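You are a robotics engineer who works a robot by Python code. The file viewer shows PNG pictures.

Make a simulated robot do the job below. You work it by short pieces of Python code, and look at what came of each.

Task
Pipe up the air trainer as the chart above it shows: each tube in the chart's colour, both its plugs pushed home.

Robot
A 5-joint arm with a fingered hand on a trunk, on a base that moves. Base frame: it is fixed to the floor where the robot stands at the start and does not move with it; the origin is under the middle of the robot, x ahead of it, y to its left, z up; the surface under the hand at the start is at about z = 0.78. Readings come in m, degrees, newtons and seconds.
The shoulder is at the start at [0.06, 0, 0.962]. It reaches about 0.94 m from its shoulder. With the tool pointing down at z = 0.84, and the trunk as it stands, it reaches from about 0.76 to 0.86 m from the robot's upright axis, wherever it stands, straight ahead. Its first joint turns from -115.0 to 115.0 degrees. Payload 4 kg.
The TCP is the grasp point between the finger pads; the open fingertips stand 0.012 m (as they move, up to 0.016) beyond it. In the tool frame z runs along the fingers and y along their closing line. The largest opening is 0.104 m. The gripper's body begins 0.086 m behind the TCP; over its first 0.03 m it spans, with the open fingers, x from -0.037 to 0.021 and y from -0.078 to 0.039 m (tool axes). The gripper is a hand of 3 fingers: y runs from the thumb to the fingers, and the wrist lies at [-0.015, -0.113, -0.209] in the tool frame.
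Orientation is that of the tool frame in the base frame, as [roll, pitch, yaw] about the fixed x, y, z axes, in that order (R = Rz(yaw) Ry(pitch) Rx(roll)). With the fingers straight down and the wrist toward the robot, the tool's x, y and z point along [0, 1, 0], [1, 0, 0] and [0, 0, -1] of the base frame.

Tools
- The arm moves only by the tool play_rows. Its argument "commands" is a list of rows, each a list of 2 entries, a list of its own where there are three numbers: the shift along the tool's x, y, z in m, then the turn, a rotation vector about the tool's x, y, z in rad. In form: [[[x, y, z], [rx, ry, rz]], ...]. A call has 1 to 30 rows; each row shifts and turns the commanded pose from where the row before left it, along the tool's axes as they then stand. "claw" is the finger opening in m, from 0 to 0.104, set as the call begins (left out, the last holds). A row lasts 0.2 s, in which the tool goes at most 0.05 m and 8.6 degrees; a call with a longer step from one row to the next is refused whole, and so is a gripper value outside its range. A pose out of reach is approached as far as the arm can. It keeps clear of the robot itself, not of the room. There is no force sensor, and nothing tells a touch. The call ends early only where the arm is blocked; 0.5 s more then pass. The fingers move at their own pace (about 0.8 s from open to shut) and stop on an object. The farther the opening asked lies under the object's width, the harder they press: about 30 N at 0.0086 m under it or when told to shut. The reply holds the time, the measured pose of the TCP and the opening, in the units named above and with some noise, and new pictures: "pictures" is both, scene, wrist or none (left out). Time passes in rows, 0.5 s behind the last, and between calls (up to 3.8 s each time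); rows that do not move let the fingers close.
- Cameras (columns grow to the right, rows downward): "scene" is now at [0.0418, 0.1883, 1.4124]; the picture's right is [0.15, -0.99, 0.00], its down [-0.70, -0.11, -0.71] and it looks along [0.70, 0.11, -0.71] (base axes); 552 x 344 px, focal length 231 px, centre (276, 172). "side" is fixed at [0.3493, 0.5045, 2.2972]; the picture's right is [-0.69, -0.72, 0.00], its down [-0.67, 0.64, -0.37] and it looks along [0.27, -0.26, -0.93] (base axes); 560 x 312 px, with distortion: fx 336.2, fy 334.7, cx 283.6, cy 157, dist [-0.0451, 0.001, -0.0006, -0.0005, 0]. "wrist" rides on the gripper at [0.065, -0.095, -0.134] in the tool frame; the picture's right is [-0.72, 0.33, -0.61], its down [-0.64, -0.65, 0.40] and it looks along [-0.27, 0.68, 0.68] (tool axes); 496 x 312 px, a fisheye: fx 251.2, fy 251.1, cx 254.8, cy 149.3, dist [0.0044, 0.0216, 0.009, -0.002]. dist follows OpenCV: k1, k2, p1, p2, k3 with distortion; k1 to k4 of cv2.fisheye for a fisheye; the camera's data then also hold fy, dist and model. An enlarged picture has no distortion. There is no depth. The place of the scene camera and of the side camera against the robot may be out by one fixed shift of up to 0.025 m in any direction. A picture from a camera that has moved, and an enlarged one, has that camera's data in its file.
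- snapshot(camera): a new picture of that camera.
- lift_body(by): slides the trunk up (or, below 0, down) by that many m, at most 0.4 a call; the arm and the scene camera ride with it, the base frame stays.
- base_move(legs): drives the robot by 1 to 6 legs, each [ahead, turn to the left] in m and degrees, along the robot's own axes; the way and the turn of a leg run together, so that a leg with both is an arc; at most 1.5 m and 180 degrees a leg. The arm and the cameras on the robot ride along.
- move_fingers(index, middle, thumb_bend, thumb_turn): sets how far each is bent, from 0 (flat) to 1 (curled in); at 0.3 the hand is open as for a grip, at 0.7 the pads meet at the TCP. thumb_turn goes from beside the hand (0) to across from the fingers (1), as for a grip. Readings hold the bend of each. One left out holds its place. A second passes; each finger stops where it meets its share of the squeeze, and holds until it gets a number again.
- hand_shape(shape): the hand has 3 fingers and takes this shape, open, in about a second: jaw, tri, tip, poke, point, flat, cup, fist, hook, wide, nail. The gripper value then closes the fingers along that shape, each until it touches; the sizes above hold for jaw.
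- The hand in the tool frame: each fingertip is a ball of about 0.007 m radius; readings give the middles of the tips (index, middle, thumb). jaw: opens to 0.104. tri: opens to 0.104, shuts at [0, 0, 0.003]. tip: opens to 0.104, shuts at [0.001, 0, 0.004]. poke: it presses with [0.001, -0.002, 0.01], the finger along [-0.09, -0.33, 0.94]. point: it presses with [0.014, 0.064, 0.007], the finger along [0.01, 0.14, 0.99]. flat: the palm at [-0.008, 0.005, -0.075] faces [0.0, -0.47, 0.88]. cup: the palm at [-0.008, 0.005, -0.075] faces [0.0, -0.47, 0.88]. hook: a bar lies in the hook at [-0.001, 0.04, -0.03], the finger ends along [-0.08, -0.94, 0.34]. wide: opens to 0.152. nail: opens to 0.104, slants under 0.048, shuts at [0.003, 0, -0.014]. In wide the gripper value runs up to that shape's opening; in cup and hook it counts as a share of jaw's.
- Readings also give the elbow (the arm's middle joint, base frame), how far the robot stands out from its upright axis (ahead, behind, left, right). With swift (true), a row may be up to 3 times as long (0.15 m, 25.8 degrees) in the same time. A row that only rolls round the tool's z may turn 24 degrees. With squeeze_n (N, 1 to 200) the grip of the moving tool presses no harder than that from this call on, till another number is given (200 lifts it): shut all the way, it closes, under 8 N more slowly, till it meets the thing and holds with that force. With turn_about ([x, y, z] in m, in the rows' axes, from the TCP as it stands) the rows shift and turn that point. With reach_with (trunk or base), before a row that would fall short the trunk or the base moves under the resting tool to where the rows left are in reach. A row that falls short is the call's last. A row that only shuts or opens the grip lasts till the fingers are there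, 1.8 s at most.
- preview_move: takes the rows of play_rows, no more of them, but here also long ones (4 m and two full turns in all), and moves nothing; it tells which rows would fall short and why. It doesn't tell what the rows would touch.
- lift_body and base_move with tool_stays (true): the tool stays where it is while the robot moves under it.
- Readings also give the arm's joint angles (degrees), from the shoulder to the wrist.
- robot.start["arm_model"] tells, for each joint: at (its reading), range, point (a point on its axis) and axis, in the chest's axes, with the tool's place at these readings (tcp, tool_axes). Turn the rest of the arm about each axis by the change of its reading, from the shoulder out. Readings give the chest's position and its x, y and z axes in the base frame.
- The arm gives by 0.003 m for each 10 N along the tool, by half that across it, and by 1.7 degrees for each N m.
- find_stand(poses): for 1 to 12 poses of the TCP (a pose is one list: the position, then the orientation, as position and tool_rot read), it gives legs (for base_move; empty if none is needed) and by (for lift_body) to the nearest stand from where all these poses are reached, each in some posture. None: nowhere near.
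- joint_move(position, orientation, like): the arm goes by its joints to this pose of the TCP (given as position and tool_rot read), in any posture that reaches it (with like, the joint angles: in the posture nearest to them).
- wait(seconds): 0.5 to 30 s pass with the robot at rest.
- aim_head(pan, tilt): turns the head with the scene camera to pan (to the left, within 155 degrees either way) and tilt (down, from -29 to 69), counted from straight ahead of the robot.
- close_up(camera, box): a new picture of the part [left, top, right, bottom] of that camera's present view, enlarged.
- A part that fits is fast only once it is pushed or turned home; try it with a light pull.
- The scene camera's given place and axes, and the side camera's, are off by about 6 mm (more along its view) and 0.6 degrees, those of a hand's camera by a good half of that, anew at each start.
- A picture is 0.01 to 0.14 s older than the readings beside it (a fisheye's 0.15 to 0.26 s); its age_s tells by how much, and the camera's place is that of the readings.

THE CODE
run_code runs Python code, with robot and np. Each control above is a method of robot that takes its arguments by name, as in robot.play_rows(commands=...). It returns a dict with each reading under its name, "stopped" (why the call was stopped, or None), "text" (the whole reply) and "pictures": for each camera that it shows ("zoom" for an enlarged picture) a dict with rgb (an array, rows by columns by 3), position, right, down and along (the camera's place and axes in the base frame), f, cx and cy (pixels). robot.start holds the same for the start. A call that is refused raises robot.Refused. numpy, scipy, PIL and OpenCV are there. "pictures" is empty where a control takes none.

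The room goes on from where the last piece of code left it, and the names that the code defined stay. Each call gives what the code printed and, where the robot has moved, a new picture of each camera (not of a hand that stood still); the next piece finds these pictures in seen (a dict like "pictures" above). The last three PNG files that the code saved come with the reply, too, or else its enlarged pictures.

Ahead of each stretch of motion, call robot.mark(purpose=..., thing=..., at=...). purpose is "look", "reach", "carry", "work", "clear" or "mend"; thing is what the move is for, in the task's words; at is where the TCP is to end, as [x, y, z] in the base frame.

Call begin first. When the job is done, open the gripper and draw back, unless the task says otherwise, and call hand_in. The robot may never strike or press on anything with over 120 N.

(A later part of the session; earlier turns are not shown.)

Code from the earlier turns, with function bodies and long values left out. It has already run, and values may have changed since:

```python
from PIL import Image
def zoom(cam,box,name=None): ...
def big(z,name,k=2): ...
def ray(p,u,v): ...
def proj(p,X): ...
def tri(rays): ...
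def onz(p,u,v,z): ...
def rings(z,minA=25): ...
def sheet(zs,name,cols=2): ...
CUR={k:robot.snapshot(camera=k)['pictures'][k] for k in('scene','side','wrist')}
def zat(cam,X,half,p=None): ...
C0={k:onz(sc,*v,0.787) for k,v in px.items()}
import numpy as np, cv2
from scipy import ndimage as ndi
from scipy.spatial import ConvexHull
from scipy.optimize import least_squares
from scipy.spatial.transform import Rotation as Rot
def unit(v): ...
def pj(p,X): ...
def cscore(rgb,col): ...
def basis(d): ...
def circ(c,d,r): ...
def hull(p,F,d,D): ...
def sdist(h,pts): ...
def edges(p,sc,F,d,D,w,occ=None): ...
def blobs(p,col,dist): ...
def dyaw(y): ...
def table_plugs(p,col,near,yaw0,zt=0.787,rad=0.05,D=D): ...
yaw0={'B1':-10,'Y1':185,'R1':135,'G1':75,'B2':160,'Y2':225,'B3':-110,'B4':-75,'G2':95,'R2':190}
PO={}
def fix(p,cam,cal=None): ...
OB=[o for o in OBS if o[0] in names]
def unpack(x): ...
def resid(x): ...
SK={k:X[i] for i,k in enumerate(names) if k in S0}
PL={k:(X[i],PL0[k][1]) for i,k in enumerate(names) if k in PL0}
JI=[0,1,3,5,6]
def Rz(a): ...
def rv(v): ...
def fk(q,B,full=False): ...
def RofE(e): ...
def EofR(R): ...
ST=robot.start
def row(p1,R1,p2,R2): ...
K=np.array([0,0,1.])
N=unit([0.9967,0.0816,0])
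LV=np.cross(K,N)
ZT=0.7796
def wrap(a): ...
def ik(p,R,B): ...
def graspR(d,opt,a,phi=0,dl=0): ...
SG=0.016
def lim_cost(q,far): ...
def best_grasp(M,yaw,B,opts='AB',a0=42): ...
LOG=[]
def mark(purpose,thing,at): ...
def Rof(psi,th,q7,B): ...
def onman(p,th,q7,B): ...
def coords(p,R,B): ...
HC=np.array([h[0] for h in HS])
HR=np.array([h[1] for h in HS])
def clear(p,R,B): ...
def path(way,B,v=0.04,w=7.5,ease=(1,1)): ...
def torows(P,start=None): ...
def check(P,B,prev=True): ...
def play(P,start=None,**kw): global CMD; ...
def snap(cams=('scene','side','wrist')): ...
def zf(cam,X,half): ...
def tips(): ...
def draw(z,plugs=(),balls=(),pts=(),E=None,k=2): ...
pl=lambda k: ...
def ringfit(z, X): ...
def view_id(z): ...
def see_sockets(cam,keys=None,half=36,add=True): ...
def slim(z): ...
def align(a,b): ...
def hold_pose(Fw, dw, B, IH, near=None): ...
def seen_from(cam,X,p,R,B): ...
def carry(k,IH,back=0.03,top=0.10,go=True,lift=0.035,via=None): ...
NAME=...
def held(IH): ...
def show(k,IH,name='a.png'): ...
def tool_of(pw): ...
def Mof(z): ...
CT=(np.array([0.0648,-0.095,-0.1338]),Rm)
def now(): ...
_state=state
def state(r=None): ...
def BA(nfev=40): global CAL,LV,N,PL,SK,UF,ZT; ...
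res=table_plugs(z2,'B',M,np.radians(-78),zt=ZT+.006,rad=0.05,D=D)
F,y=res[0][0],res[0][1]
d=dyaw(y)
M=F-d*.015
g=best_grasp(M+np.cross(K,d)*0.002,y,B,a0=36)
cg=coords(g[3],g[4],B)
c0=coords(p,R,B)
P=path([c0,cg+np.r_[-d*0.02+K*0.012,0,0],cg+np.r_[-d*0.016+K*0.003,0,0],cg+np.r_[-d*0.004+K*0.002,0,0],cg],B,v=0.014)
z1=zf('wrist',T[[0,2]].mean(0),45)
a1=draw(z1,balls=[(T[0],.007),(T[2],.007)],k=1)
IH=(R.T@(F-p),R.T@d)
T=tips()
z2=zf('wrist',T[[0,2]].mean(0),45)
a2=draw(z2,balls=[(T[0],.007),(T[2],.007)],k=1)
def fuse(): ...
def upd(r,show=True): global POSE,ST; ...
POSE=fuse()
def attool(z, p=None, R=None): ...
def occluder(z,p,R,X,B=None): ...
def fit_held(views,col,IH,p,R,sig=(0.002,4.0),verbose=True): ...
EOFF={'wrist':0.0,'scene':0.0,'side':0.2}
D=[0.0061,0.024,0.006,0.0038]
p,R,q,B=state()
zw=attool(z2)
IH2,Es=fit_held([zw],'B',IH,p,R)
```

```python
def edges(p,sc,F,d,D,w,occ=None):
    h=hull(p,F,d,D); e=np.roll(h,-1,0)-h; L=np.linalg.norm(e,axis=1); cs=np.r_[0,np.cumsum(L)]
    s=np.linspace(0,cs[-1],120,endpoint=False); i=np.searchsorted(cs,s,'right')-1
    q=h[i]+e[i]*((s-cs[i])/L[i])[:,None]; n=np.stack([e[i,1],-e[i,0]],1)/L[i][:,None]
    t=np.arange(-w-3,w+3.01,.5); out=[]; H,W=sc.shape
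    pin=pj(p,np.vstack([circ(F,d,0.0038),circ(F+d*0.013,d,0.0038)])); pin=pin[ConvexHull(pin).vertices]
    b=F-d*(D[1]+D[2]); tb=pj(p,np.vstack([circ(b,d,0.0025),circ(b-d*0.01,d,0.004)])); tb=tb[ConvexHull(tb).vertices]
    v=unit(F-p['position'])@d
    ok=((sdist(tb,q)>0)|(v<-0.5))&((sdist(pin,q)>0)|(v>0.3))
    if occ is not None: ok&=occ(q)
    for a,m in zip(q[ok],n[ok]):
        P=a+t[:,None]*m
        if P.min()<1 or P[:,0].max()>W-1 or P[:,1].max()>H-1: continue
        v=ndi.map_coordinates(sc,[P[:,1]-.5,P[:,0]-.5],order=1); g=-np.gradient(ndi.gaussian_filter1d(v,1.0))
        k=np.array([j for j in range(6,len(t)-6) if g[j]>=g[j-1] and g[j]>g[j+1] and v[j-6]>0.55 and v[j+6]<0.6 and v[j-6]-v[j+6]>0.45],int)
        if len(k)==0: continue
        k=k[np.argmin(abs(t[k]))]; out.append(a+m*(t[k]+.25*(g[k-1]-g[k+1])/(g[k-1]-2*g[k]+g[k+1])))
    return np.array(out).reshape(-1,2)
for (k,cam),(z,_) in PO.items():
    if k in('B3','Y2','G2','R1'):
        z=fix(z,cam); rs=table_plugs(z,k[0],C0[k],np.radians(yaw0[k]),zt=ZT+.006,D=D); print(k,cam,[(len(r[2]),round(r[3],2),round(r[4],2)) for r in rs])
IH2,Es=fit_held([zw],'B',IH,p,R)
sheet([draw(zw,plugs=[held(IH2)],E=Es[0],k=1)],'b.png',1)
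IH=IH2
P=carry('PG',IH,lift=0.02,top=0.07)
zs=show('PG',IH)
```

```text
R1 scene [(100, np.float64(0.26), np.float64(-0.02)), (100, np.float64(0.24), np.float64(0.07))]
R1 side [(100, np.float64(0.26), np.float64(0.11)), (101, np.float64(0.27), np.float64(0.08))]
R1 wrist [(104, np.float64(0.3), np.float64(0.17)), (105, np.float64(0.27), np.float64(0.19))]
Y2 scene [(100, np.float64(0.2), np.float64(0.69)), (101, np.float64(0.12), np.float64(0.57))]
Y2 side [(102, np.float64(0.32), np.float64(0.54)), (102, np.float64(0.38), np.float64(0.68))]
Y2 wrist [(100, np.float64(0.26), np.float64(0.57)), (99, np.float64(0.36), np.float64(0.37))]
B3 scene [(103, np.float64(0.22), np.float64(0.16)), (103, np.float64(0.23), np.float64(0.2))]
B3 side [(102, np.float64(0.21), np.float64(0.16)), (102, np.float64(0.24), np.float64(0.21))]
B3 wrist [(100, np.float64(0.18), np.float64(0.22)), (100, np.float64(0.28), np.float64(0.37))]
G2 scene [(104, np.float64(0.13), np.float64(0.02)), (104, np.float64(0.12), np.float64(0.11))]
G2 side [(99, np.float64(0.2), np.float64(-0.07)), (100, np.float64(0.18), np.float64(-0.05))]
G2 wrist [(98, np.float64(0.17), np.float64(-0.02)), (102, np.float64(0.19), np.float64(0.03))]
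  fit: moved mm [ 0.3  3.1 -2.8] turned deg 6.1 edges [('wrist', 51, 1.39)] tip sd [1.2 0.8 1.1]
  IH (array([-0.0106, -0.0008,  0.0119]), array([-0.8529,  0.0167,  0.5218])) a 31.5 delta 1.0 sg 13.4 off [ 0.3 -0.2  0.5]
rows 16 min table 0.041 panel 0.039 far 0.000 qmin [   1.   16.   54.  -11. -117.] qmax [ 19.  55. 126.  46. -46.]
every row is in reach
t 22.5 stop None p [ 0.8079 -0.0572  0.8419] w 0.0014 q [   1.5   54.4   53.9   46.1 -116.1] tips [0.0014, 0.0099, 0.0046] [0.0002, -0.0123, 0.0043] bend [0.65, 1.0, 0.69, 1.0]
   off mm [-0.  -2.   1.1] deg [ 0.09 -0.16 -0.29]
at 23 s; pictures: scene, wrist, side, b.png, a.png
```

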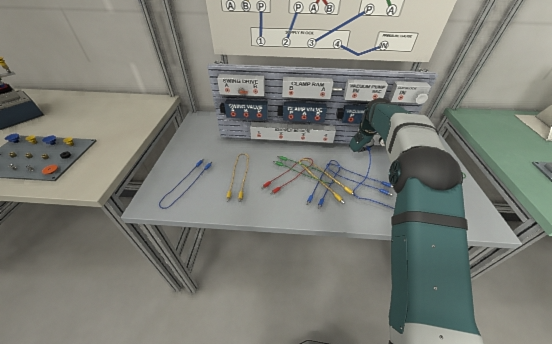

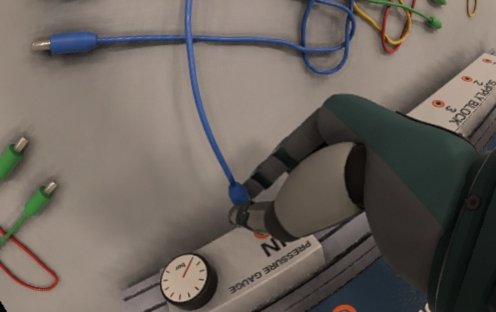

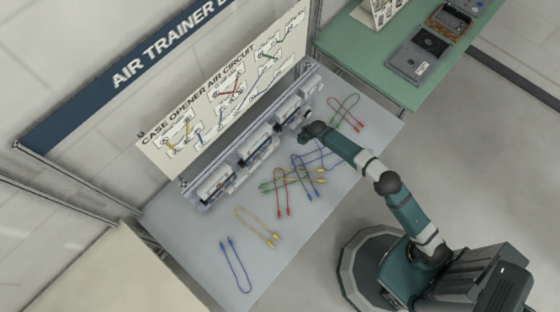

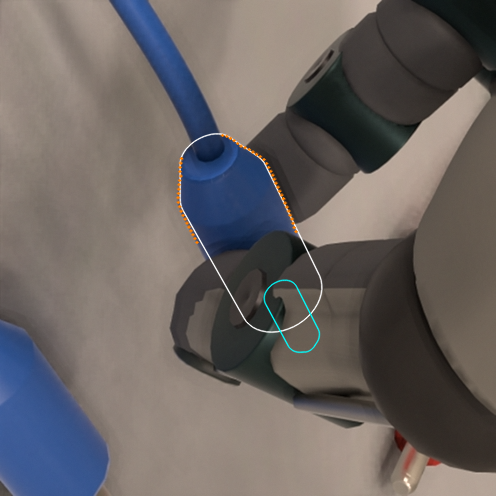

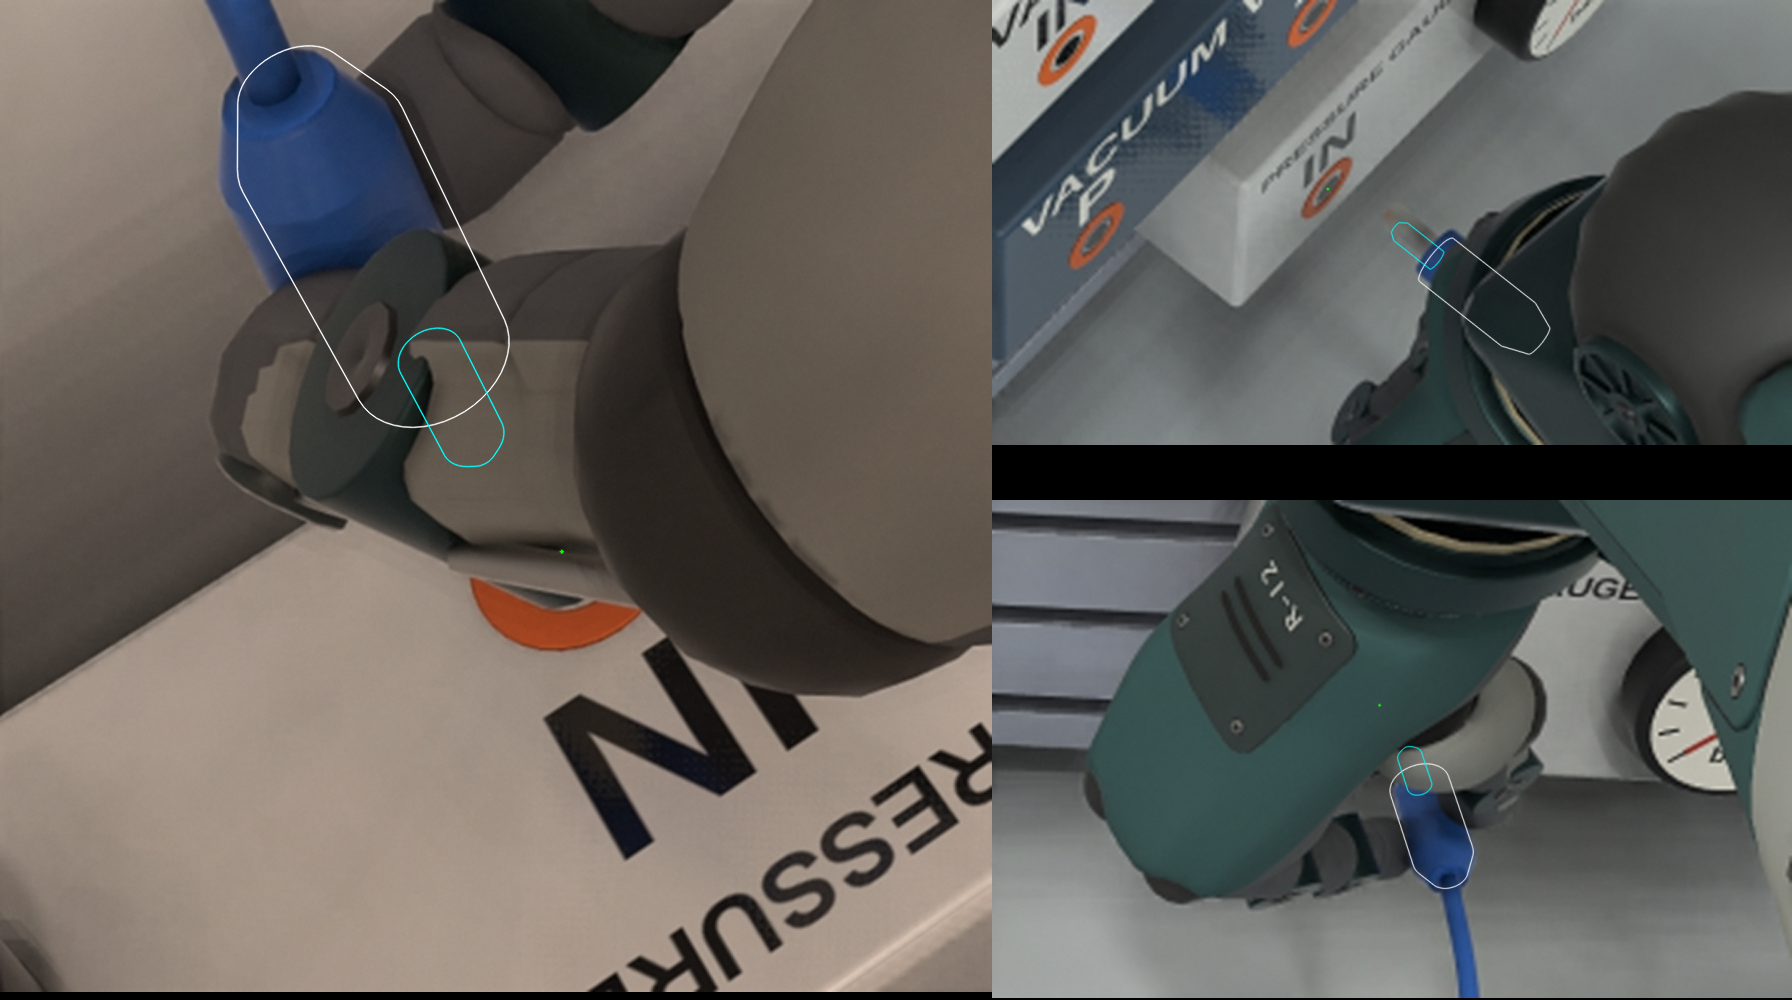

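```python
for z in (z2,):
    z=z2; 
zz=fix(z2['raw'],'wrist')
def localize(keys=None,half=36,verbose=True):
    # correct the tool pose by the sockets that the hand camera sees
    global POSE
    p,R=POSE; pf=fix(CUR['wrist'],'wrist'); O=[]
    for k in keys or SK:
        if (SK[k]-pf['position'])@pf['along']<0.05 or np.linalg.norm(SK[k]-pf['position'])>0.4 or k in DONE: continue
        u,v=proj(pf,SK[k])
        if not(6<u<490 and 4<v<308): continue
        z=attool(zf('wrist',SK[k],half)); r=ringfit(z,SK[k])
        if r is None or r[3]>0.15 or np.linalg.norm(r[0]-pj(z,SK[k])[0])>30: continue
        O.append((k,z,r[0],(0.7 if r[2]>60 else 2.0)))
        if r[2]>60: OB.append((k,'wrist',slim(z),r[0],0.7))
    def f(x): return np.concatenate([x[:3]/0.0008,x[3:]/0.002]+[(pj(attool(z,p+x[:3],rv(x[3:])@R),SK[k])[0]-uv)/s for k,z,uv,s in O])
    s=least_squares(f,np.zeros(6),x_scale=1e-3,loss='soft_l1'); POSE=(p+s.x[:3],rv(s.x[3:])@R)
    if verbose: print('  localize',[(o[0],o[3]) for o in O],'shift mm',(s.x[:3]*1000).round(1),'deg',np.degrees(s.x[3:]).round(2),'res',s.fun[6:].round(1))
DONE=set()
D=[0.00625,0.024,0.006,0.0039]; EOFF={'wrist':0.0,'scene':-0.1,'side':-0.1}
localize()
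p,R,q,B=state(); F,d=held(IH)
V=[attool(zf('wrist',F-d*.01,45)),zf('side',F,14),zf('scene',F-d*.01,16)]
IH2,Es=fit_held(V,'B',IH,p,R,sig=(0.002,6))
F,d=held(IH2); print('tip off',((F+d*.012-SK['PG'])@np.stack([N,LV,K],1))*1000,'dir',d@np.stack([N,LV,K],1))
def panel3(V,plugs,Es=None,pts=(),name='a.png'):
    im=[draw(z,plugs=plugs,pts=pts,k=2,E=None if Es is None else Es[i])['rgb'] for i,z in enumerate(V)]
    S=np.zeros((1000,992+800,3),np.uint8); S[:992,:992]=im[0]
    for i in range(1,len(V)):
        a=cv2.resize(im[i],(800,int(800*im[i].shape[0]/im[i].shape[1])),interpolation=cv2.INTER_AREA); S[(i-1)*500:(i-1)*500+a.shape[0],992:]=a[:500]
    Image.fromarray(S).save(name)
panel3(V,[(F,d)],Es,[SK['PG']])
```

```text
localize [('S3', 0.7), ('PG', 2.0)] shift mm [ 0.3 -1.6  0.1] deg [ 0.03  0.   -0.05] res [ 0.   0.1 -0.3  0. ]
  fit: moved mm [-0.6  1.5  1.8] turned deg 4.4 edges [('wrist', 50, 1.02), ('side', 18, 0.35), ('scene', 63, 0.41)] tip sd [0.2 0.3 0.7]
  IH (array([-0.0116, -0.0003,  0.0132]), array([-0.8731, -0.0479,  0.4852])) a 29.1 delta -2.7 sg 15.0 off [0.7 1.6 1.4]
tip off [-16.6414  -4.0247   1.4723] dir [ 0.9967 -0.0234  0.0779]
at 23 s; pictures: a.png
```

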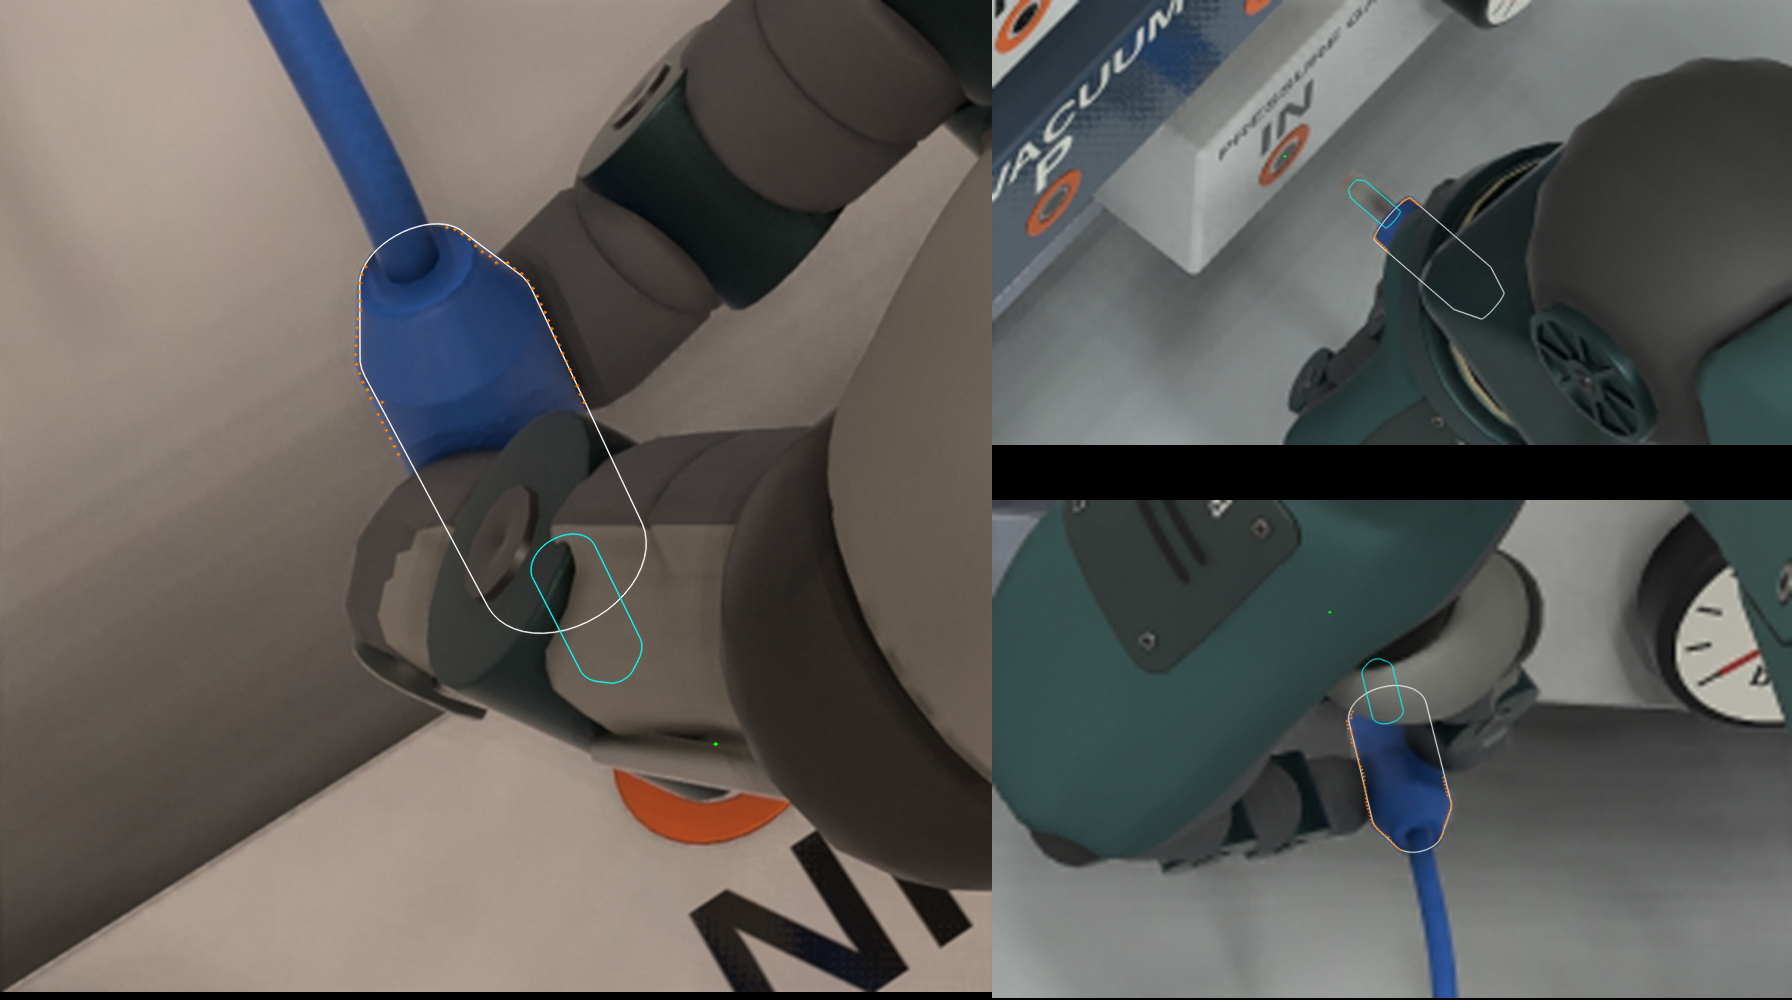

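```python
z=attool(zf('wrist',PL['B3b'][0],45)); sc=cscore(z['rgb'],'B')
rs=table_plugs(z,'B',PL['B3b'][0],PL['B3b'][1],zt=ZT+.006,rad=0.02,D=D)
for F_,y_,E,sd,mn in rs:
    print((F_-dyaw(y_)*.015-PL['B3b'][0])*1000,np.degrees(y_-PL['B3b'][1]),len(E),sd,mn)
    s=least_squares(lambda x:sdist(hull(z,np.r_[x[:2],ZT+.006],dyaw(x[2]),x[3:]),E),np.r_[F_[:2],y_,D],x_scale=[.001,.001,.05,.001,.001,.001,.001],loss='soft_l1'); print(s.x[3:]*1000,np.std(s.fun))
    OB.append(('B3b','wrist',slim(z),pj(z,F_-dyaw(y_)*.015)[0],2.0))
    sheet([draw(z,plugs=[(F_,dyaw(y_))],pts=[F_+dyaw(y_)*t for t in(.012,.014,.016)],E=E)],'b.png',1)
BA()
POSE=fuse(); n0=len(OB); localize(); del OB[n0:]
p,R,q,B=state(); V=[attool(fix(V[0]['raw'],'wrist')),fix(V[1]['raw'],'side'),fix(V[2]['raw'],'scene')]
IH2,Es=fit_held(V,'B',IH,p,R,sig=(0.002,6))
PF=np.stack([N,LV,K],1); F,d=held(IH2); print('tip off',((F+d*.0135-SK['PG'])@PF)*1000,'dir',d@PF)
```

```text
[-0.8593 -0.0491  0.0342] 0.19972892194466915 114 0.45252805973165944 0.08399265469764344
[ 6.2687 24.1024  5.8897  3.8192] 0.4405204633592594
BA rms 0.46 max 3.2 ZT 0.7817 yaw 4.77 UF 0.8448
{'scene': array([ 5. ,  7.5, -9.3, -0.5, -0.4,  5.6, 11.8,  4.6, -6.5]), 'side': array([-6.6, -1.1, -2.6, -1.2, -0.2,  2. ,  8.1,  2.8, -3.8]), 'wrist': array([ 1.3,  0.7, -1.7, -0.1, -1.5,  0.5, -0. , -0. , -0. ])}
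views [[ 0.1  0.1 -0.1 -0.  -0.   0. ]
 [-0.7  0.2  0.1  0.1  0.1 -0.1]
 [-0.2  0.   1.4  0.2  0.4 -0. ]
 [ 1.4  0.6 -0.5  0.1 -1.6 -0.5]
 [-0.1 -0.3 -0.2 -0.2  0.1  0.4]
 [ 0.2 -0.3 -0.3 -0.1 -0.2  0.1]]
tips [array([-2.4, -2.9]), array([5.4, 3.5]), array([-1.2,  1.2]), array([-0.6, -0.2])]
  localize [('S3', 0.7), ('PG', 2.0)] shift mm [ 0.1 -1.6  0.2] deg [ 0.04  0.   -0.02] res [ 0.1  0.1 -0.4  0.1]
  fit: moved mm [-0.1  1.   1.3] turned deg 3.9 edges [('wrist', 50, 0.85), ('side', 18, 0.37), ('scene', 61, 0.38)] tip sd [0.1 0.3 0.7]
  IH (array([-0.011 , -0.0008,  0.0129]), array([-0.8657, -0.046 ,  0.4984])) a 29.9 delta -2.6 sg 14.4 off [0.7 1.  1.3]
tip off [-14.9698  -4.3473   0.9446] dir [ 0.9974 -0.0305  0.0659]
at 23 s; pictures: b.png
```

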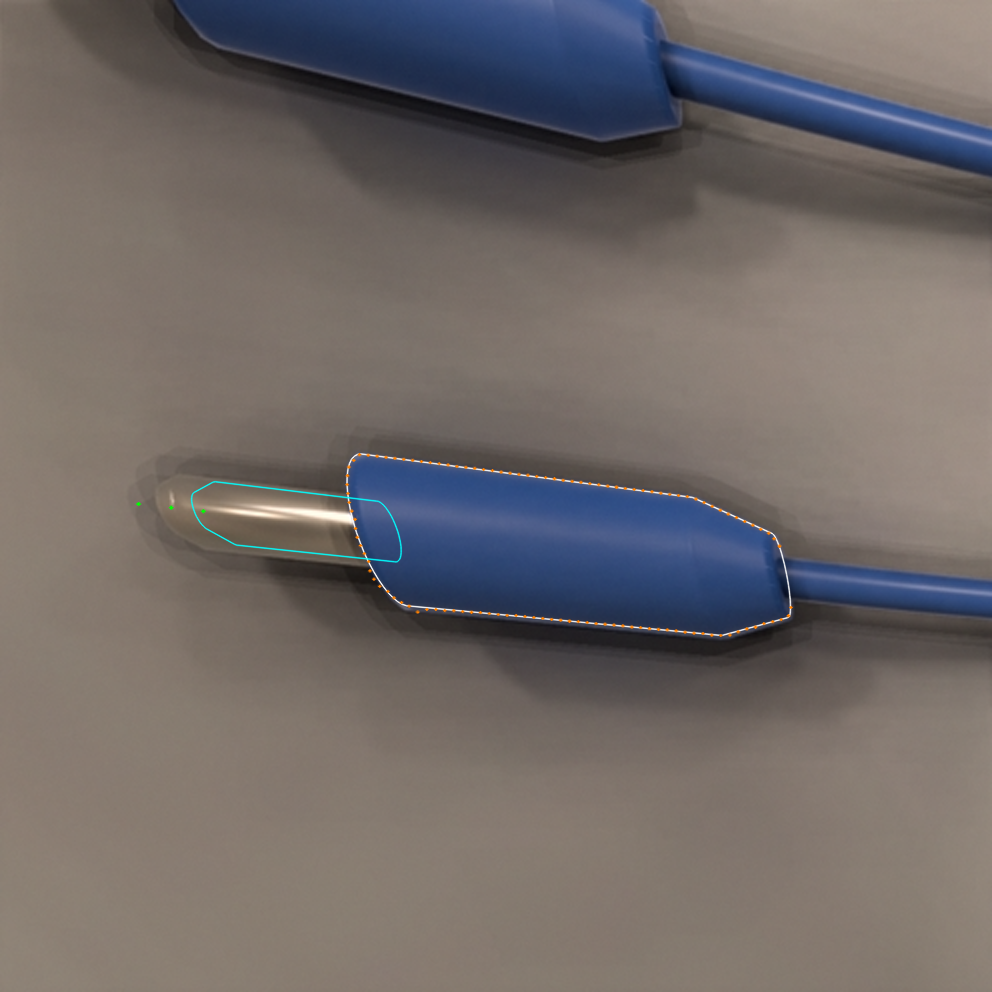

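```python
D=[0.0064,0.024,0.006,0.004]; LP=0.014; EOFF={'wrist':0.0,'scene':-0.2,'side':-0.2}
def draw(z,plugs=(),balls=(),pts=(),E=None,k=2):
    im=cv2.resize(z['rgb'],None,fx=k,fy=k,interpolation=cv2.INTER_CUBIC)
    I=lambda a:np.round((np.array(a)*k-.5)*8).astype(np.int32)
    for F,d in plugs:
        cv2.polylines(im,[I(hull(z,F,d,D))],True,(255,255,255),1,cv2.LINE_AA,3)
        h=pj(z,np.vstack([circ(F,d,.003),circ(F+d*0.0115,d,.003),circ(F+d*0.0132,d,.002),circ(F+d*0.014,d,.0005)])); cv2.polylines(im,[I(h[ConvexHull(h).vertices])],True,(0,255,255),1,cv2.LINE_AA,3)
    for c,r in balls:
        cv2.polylines(im,[I(pj(z,circ(c,unit(c-z['position']),r)))],True,(255,0,255),1,cv2.LINE_AA,3)
    for c in pts: cv2.circle(im,tuple(I(pj(z,c)[0])),12,(0,255,0),-1,cv2.LINE_AA,3)
    if E is not None:
        for e in E: cv2.circle(im,tuple(I(e)),8,(255,128,0),-1,cv2.LINE_AA,3)
    return {'rgb':im}
def measure(k,col,sig=(0.0015,4),pic=True,cams=('side','scene'),loc=True):
    global IH,V,PF
    snap()
    if loc: localize()
    p,R,q,B=state(); F,d=held(IH); PF=np.stack([N,LV,K],1)
    V=[attool(zf('wrist',F-d*.004,45)),zf('side',F,14),zf('scene',F-d*.005,16)]
    use=[V[0]]+[z for z in V[1:] if z['cam'] in cams]
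    IH,Es=fit_held(use,col,IH,p,R,sig=sig); F,d=held(IH)
    print('  tip off',(((F+d*LP-SK[k])@PF)*1000).round(1),'face off',(((F-SK[k])@PF)*1000).round(1),'dir deg',np.degrees(d@PF)[1:].round(1))
    Es=[Es[[id(u) for u in use].index(id(z))] if any(z is u for u in use) else None for z in V]
    if pic: panel3(V,[(F,d)],Es,[SK[k]])
def to_depth(k,backs,off=(0,0),**kw):
    # straight moves with the plug's face this far before the block
    p,R,q,B=state(); P=[hold_pose(SK[k]-N*b+LV*off[0]+K*off[1],N,B,IH) for b in backs]
    if check(P,B): return play(P,**kw)
IH,Es=fit_held(V,'B',IH,p,R,sig=(0.002,6))
to_depth('PG',[0.024,0.019,0.0175])
measure('PG','B')
```

```text
fit: moved mm [-0.1  1.   1.6] turned deg 3.2 edges [('wrist', 50, 0.5), ('side', 18, 1.06), ('scene', 61, 0.46)] tip sd [0.2 0.3 0.6]
  IH (array([-0.0107, -0.0007,  0.0135]), array([-0.8514, -0.0395,  0.523 ])) a 31.6 delta -2.3 sg 14.5 off [0.8 1.  1.5]
rows 3 min table 0.042 panel 0.028 far 0.000 qmin [   1.   57.   45.   51. -119.] qmax [   1.   59.   49.   53. -119.]
every row is in reach
t 23.6 stop None p [ 0.8184 -0.0519  0.8431] w 0.0005 q [   1.    59.    44.7   53.1 -118.4] tips [0.0, 0.0114, 0.005] [0.0002, -0.0123, 0.0043] bend [0.64, 0.98, 0.69, 1.0]
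   off mm [-0.   2.4 -0. ] deg [ 0.1   0.11 -0.06]
  localize [('S3', 0.7), ('PG', 2.0)] shift mm [-0.  -1.7  0.1] deg [ 0.04  0.   -0.02] res [ 0.1  0.1 -0.4  0. ]
  fit: moved mm [-0.5  0.7  1. ] turned deg 0.7 edges [('wrist', 50, 0.68), ('side', 0, 0), ('scene', 73, 0.77)] tip sd [0.2 0.2 0.3]
  IH (array([-0.0113,  0.0001,  0.0144]), array([-0.8561, -0.0305,  0.5159])) a 31.1 delta -1.7 sg 14.8 off [1.3 1.  2.2]
  tip off [-2.6  1.1 -1. ] face off [-16.6   0.9  -0.9] dir deg [ 0.6 -0.1]
at 24 s; pictures: scene, wrist, side, a.png
```

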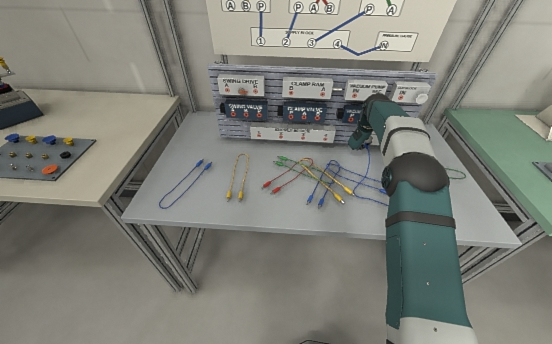

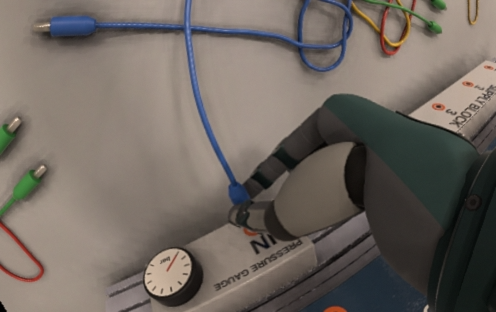

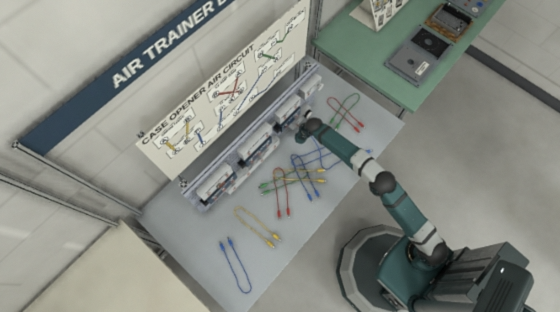

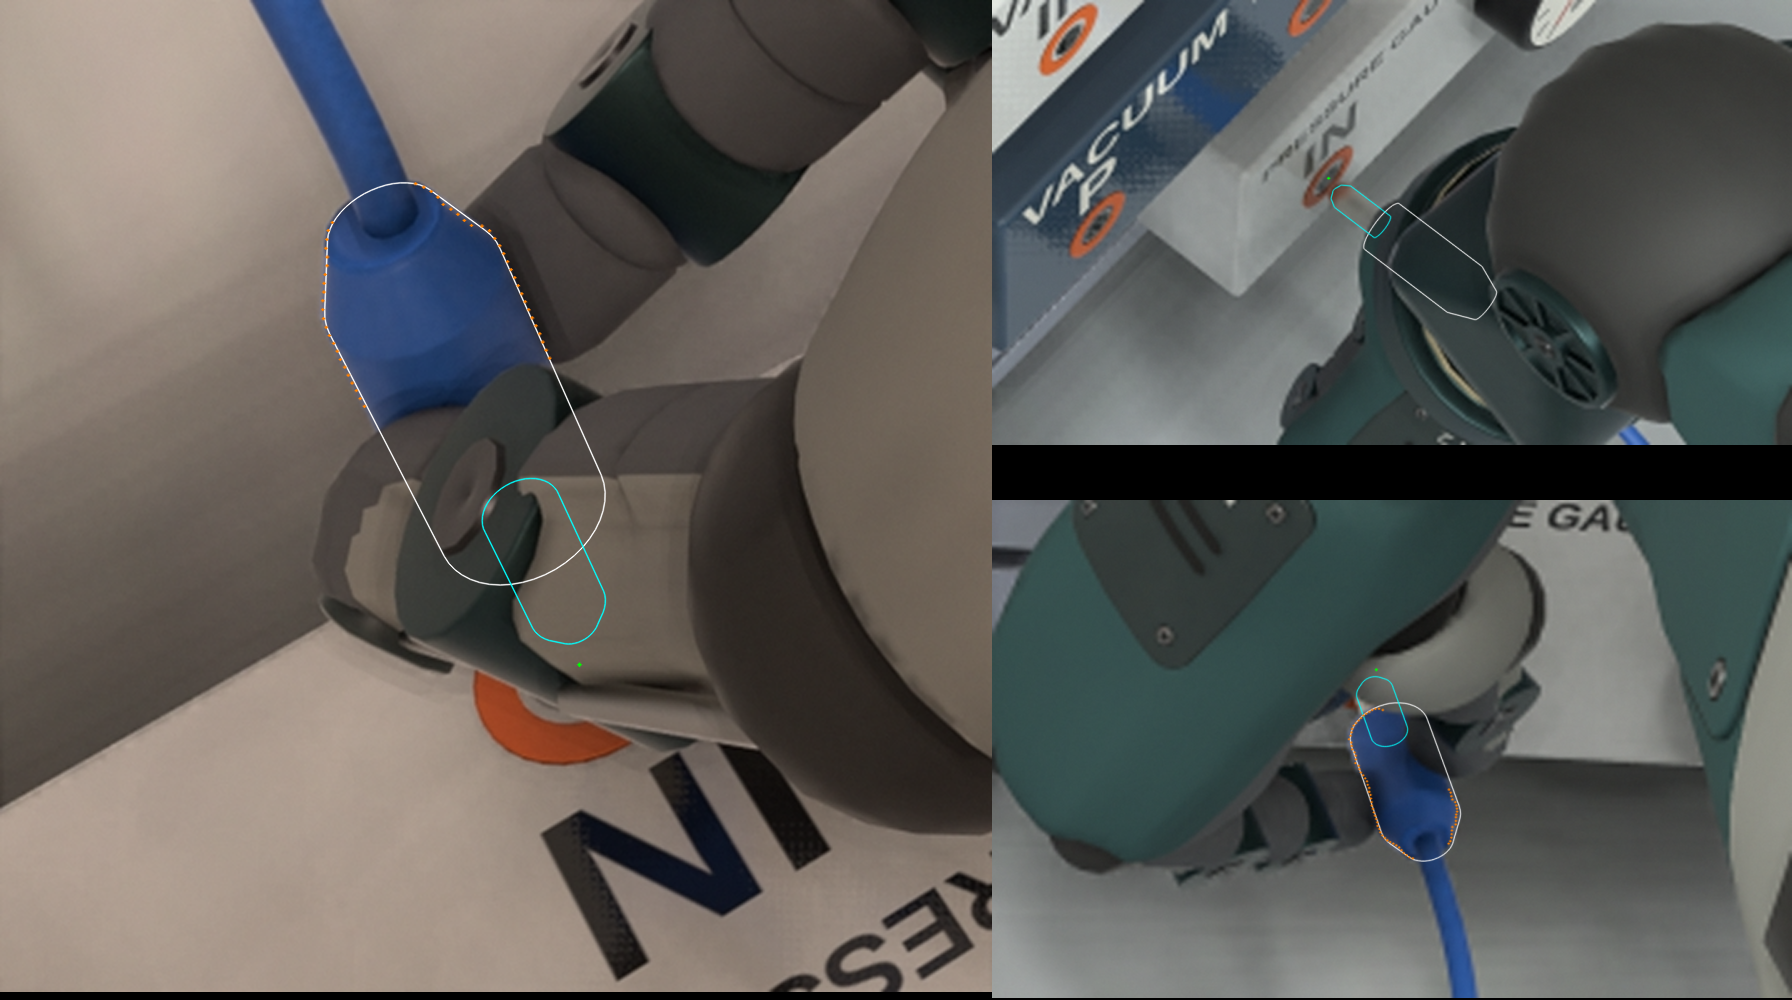

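```python
mark('work','plug into socket '+NAME['PG'],hold_pose(SK['PG'],N,state()[3],IH)[0])
to_depth('PG',[0.016,0.0135,0.011,0.0085,0.007],off=(0,-0.0004))
measure('PG','B')
```

```text
rows 5 min table 0.043 panel 0.019 far 0.000 qmin [   1.   59.   39.   53. -118.] qmax [   1.   62.   44.   56. -118.]
every row is in reach
t 25.1 stop None p [ 0.8277 -0.0523  0.8432] w 0.0022 q [   1.1   62.4   38.2   56.2 -117.9] tips [0.0006, 0.0112, 0.0048] [0.0008, -0.0107, 0.0037] bend [0.65, 0.99, 0.69, 1.0]
   off mm [-0.4  1.3 -0.5] deg [-0.03  0.11  0.16]
  localize [('S3', 0.7)] shift mm [ 0.5 -0.3 -0.2] deg [-0.02 -0.   -0.04] res [-0.1  0.1]
  fit: moved mm [ 2.5 -1.  -2.1] turned deg 2.5 edges [('wrist', 51, 0.51), ('side', 0, 0), ('scene', 83, 0.77)] tip sd [0.2 0.2 0.3]
  IH (array([-0.0085, -0.0007,  0.0129]), array([-0.8356, -0.0132,  0.5492])) a 33.3 delta -0.8 sg 12.4 off [ 1.2 -0.8  1.8]
  tip off [ 4.   0.1 -1.2] face off [-10.    0.3  -0.6] dir deg [-0.7 -2.4]
at 25 s; pictures: scene, wrist, side, a.png
```

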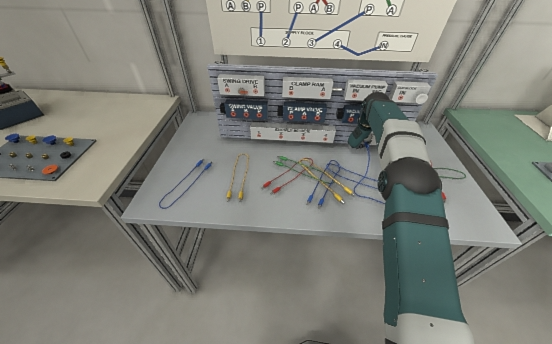

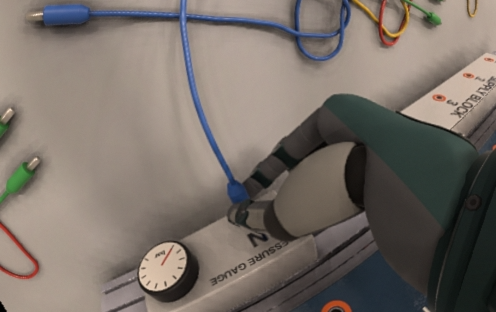

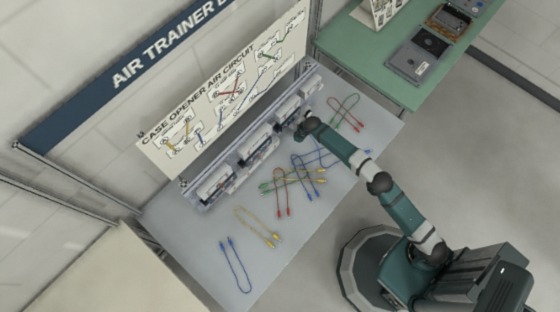

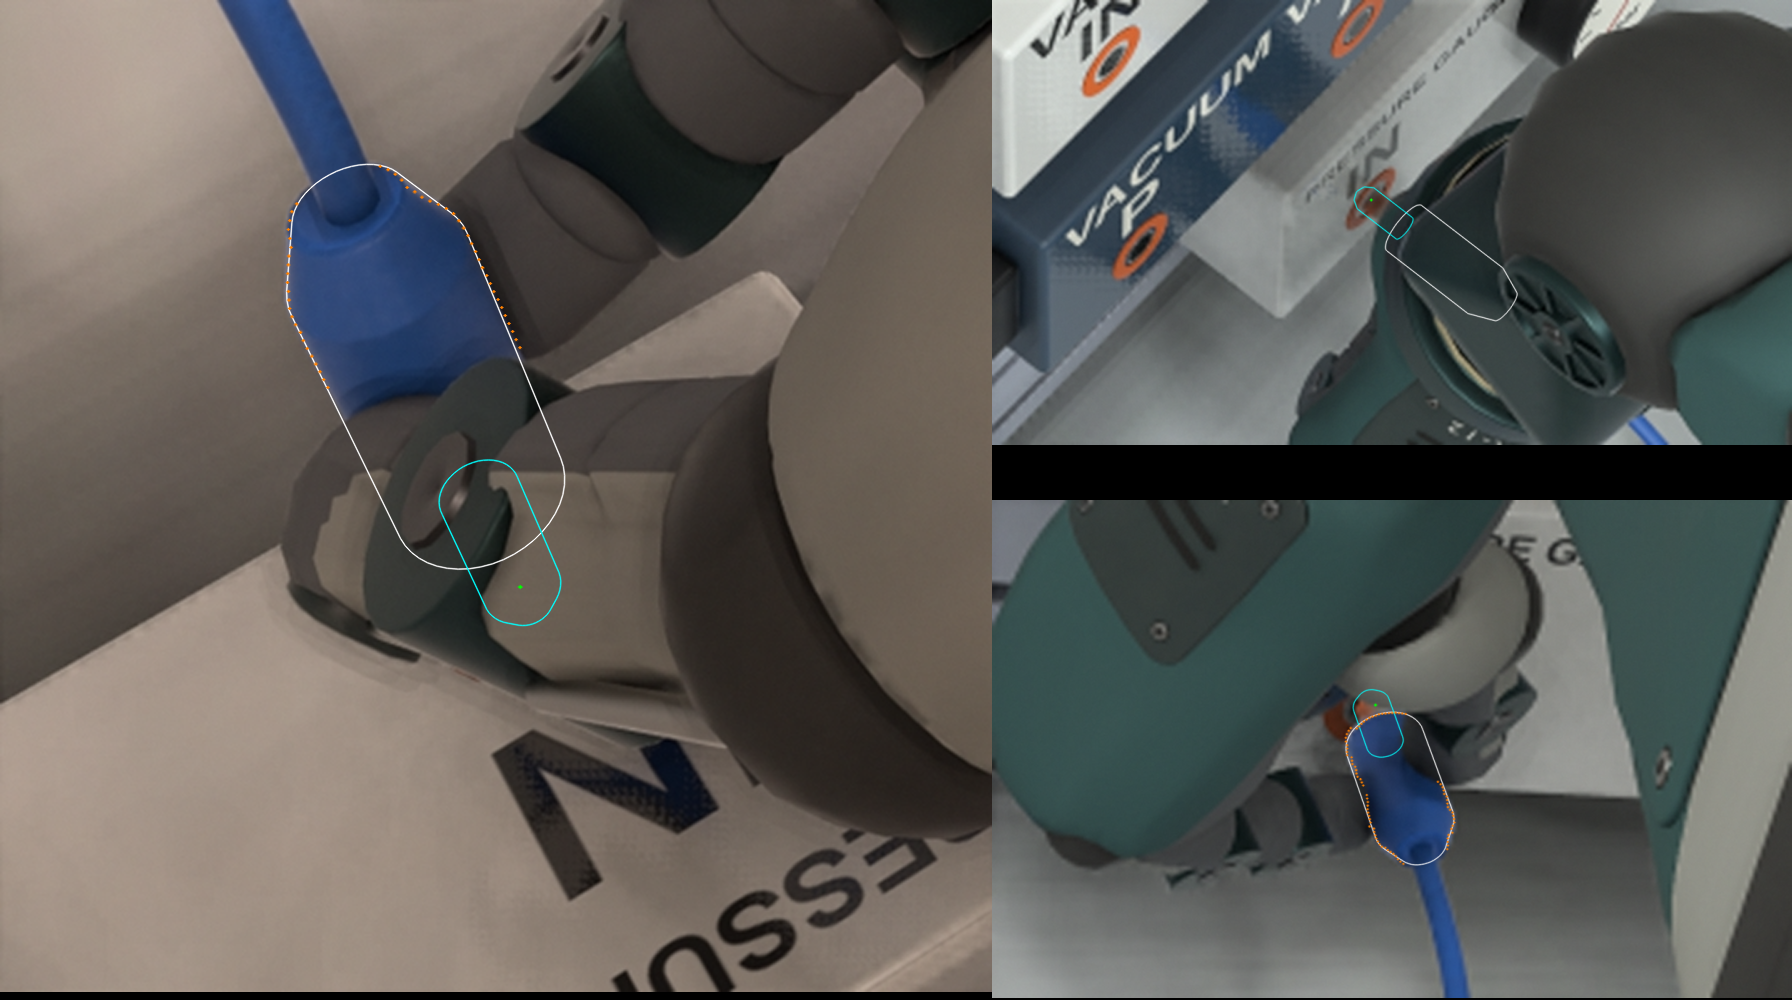

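```python
HIST=[]
def wfix(): 
    z=fix(zoom('wrist',[200,150,290,240]),'wrist'); HIST.append(z); return z
wfix()
def push(dists,**kw):
    # rows along the socket's axis, from the pose as commanded
    p,R,q,B=state(); P=[]; ih=(IH[0],R.T@N); F=p+R@IH[0]
    p0_,R0_=hold_pose(F,N,B,ih)
    for s in np.cumsum(dists): P.append(hold_pose(F+N*s,N,B,ih))
    return play(P,start=(p0_,R0_),**kw)
push([0.0,0.0025,0.0025,0.0025,0.0025,0.002],squeeze_n=14,claw=0.0)
measure('PG','B'); wfix(); sheet(HIST[-2:],'b.png')
```

```text
t 26.8 stop None p [ 0.8368 -0.0513  0.8451] w 0.001 q [   1.    67.6   28.    61.5 -117.7] tips [0.0062, 0.0095, 0.0063] [0.0031, -0.0098, 0.0026] bend [0.65, 1.0, 0.69, 1.0]
   off mm [-3.3  0.4  2.1] deg [ 0.09  0.25 -0.03]
  localize [('VVA', 2.0), ('S2', 0.7), ('S3', 0.7)] shift mm [ 0.2 -0.8  0. ] deg [0.03 0.   0.01] res [-0.   0.1  0.4 -0.2 -0.4  0.2]
  fit: moved mm [3.4 0.7 0.7] turned deg 3.3 edges [('wrist', 55, 0.41), ('side', 0, 0), ('scene', 72, 0.86)] tip sd [0.2 0.2 0.3]
  IH (array([-0.0054,  0.0007,  0.013 ]), array([-0.8576,  0.0267,  0.5137])) a 30.9 delta 1.5 sg 13.1 off [1.1 0.5 1.9]
  tip off [10.3  0.4 -1.2] face off [-3.7 -0.2 -0.6] dir deg [ 2.6 -2.5]
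at 27 s; pictures: scene, wrist, side, a.png, b.png
```

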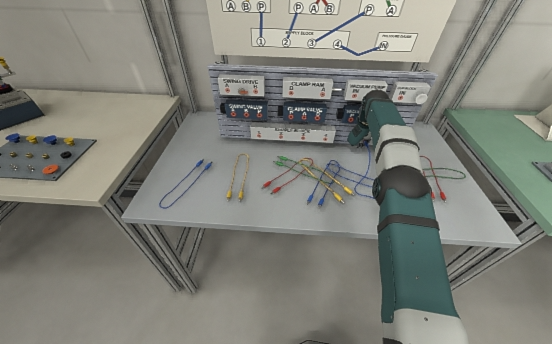

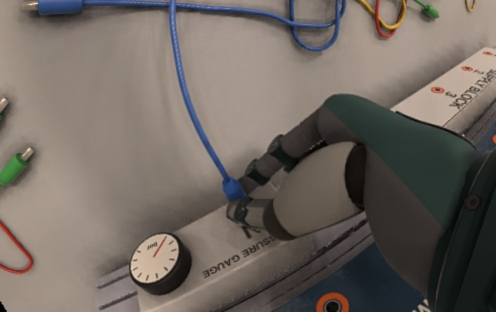

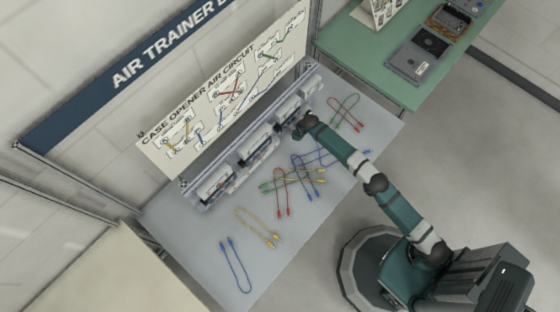

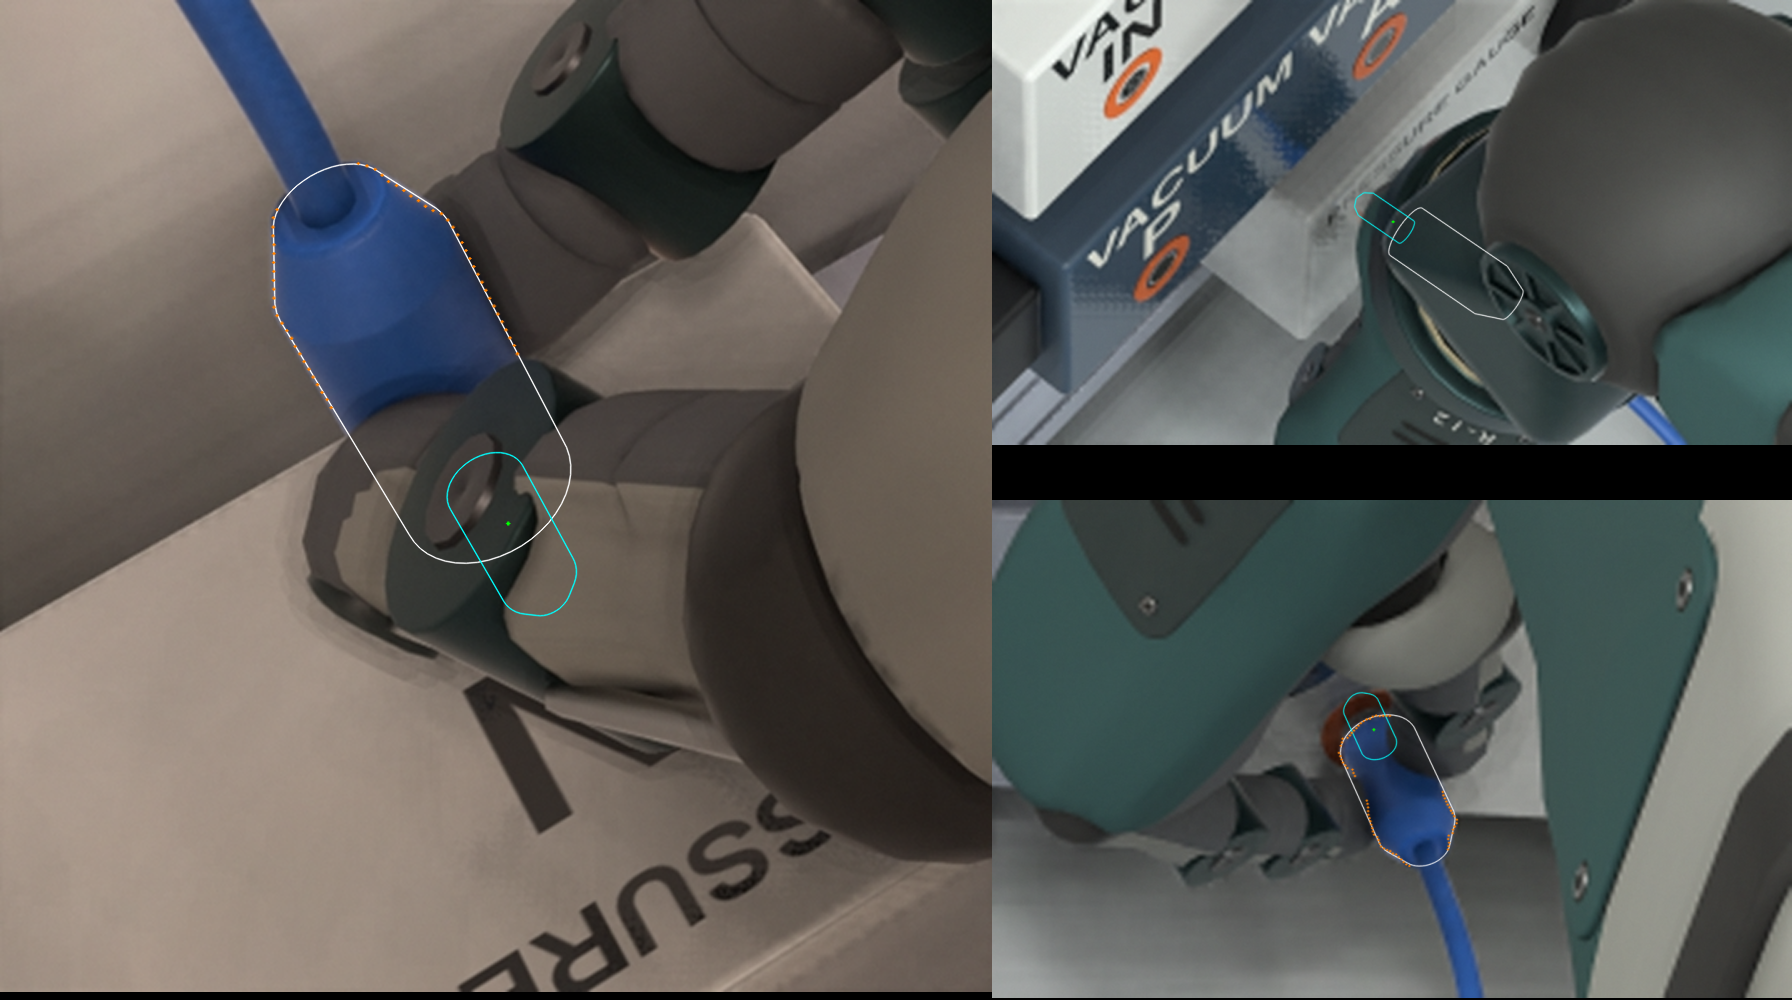

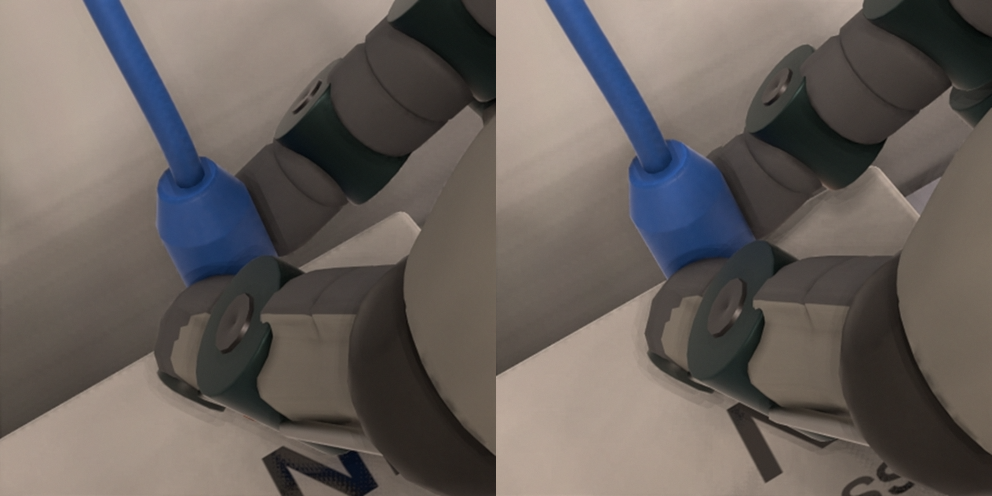

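```python
def nudge(vs,**kw):
    # rows of shifts given as (along the socket, left, up); the roll about the plug follows the arm
    p,R,q,B=state(); ih=(IH[0],R.T@N); F=p+R@IH[0]; PF=np.stack([N,LV,K],1)
    st=hold_pose(F,N,B,ih); P=[hold_pose(F+PF@s,N,B,ih) for s in np.cumsum(np.array(vs,float)*1e-3,0)]
    return play(P,start=st,**kw)
nudge([[2.5,0.6,-0.7],[2.5,0.6,-0.7]])
measure('PG','B'); wfix(); sheet(HIST[-2:],'b.png')
```

```text
t 27.5 stop None p [ 0.842  -0.0501  0.8451] w 0.0012 q [   0.8   72.2   19.2   65.7 -117.5] tips [0.0062, 0.0095, 0.0063] [0.0043, -0.0093, 0.0027] bend [0.65, 1.0, 0.69, 1.0]
   off mm [0.1 0.4 1.3] deg [ 0.04 -0.04 -0.04]
  localize [('VVA', 2.0), ('S2', 0.7), ('S3', 0.7)] shift mm [ 0.1 -0.6  0.2] deg [0.07 0.01 0.02] res [-0.   0.1  0.5 -0.1 -0.4  0.1]
  fit: moved mm [1.1 0.3 0. ] turned deg 2.3 edges [('wrist', 55, 0.4), ('side', 0, 0), ('scene', 68, 0.57)] tip sd [0.2 0.2 0.3]
  IH (array([-0.0043,  0.0003,  0.0131]), array([-0.8564, -0.0132,  0.5162])) a 31.1 delta -0.8 sg 12.6 off [1.3 0.4 2.1]
  tip off [14.6  0.2 -1. ] face off [ 0.6  0.  -0.7] dir deg [ 0.8 -1. ]
at 27 s; pictures: scene, wrist, side, a.png, b.png
```

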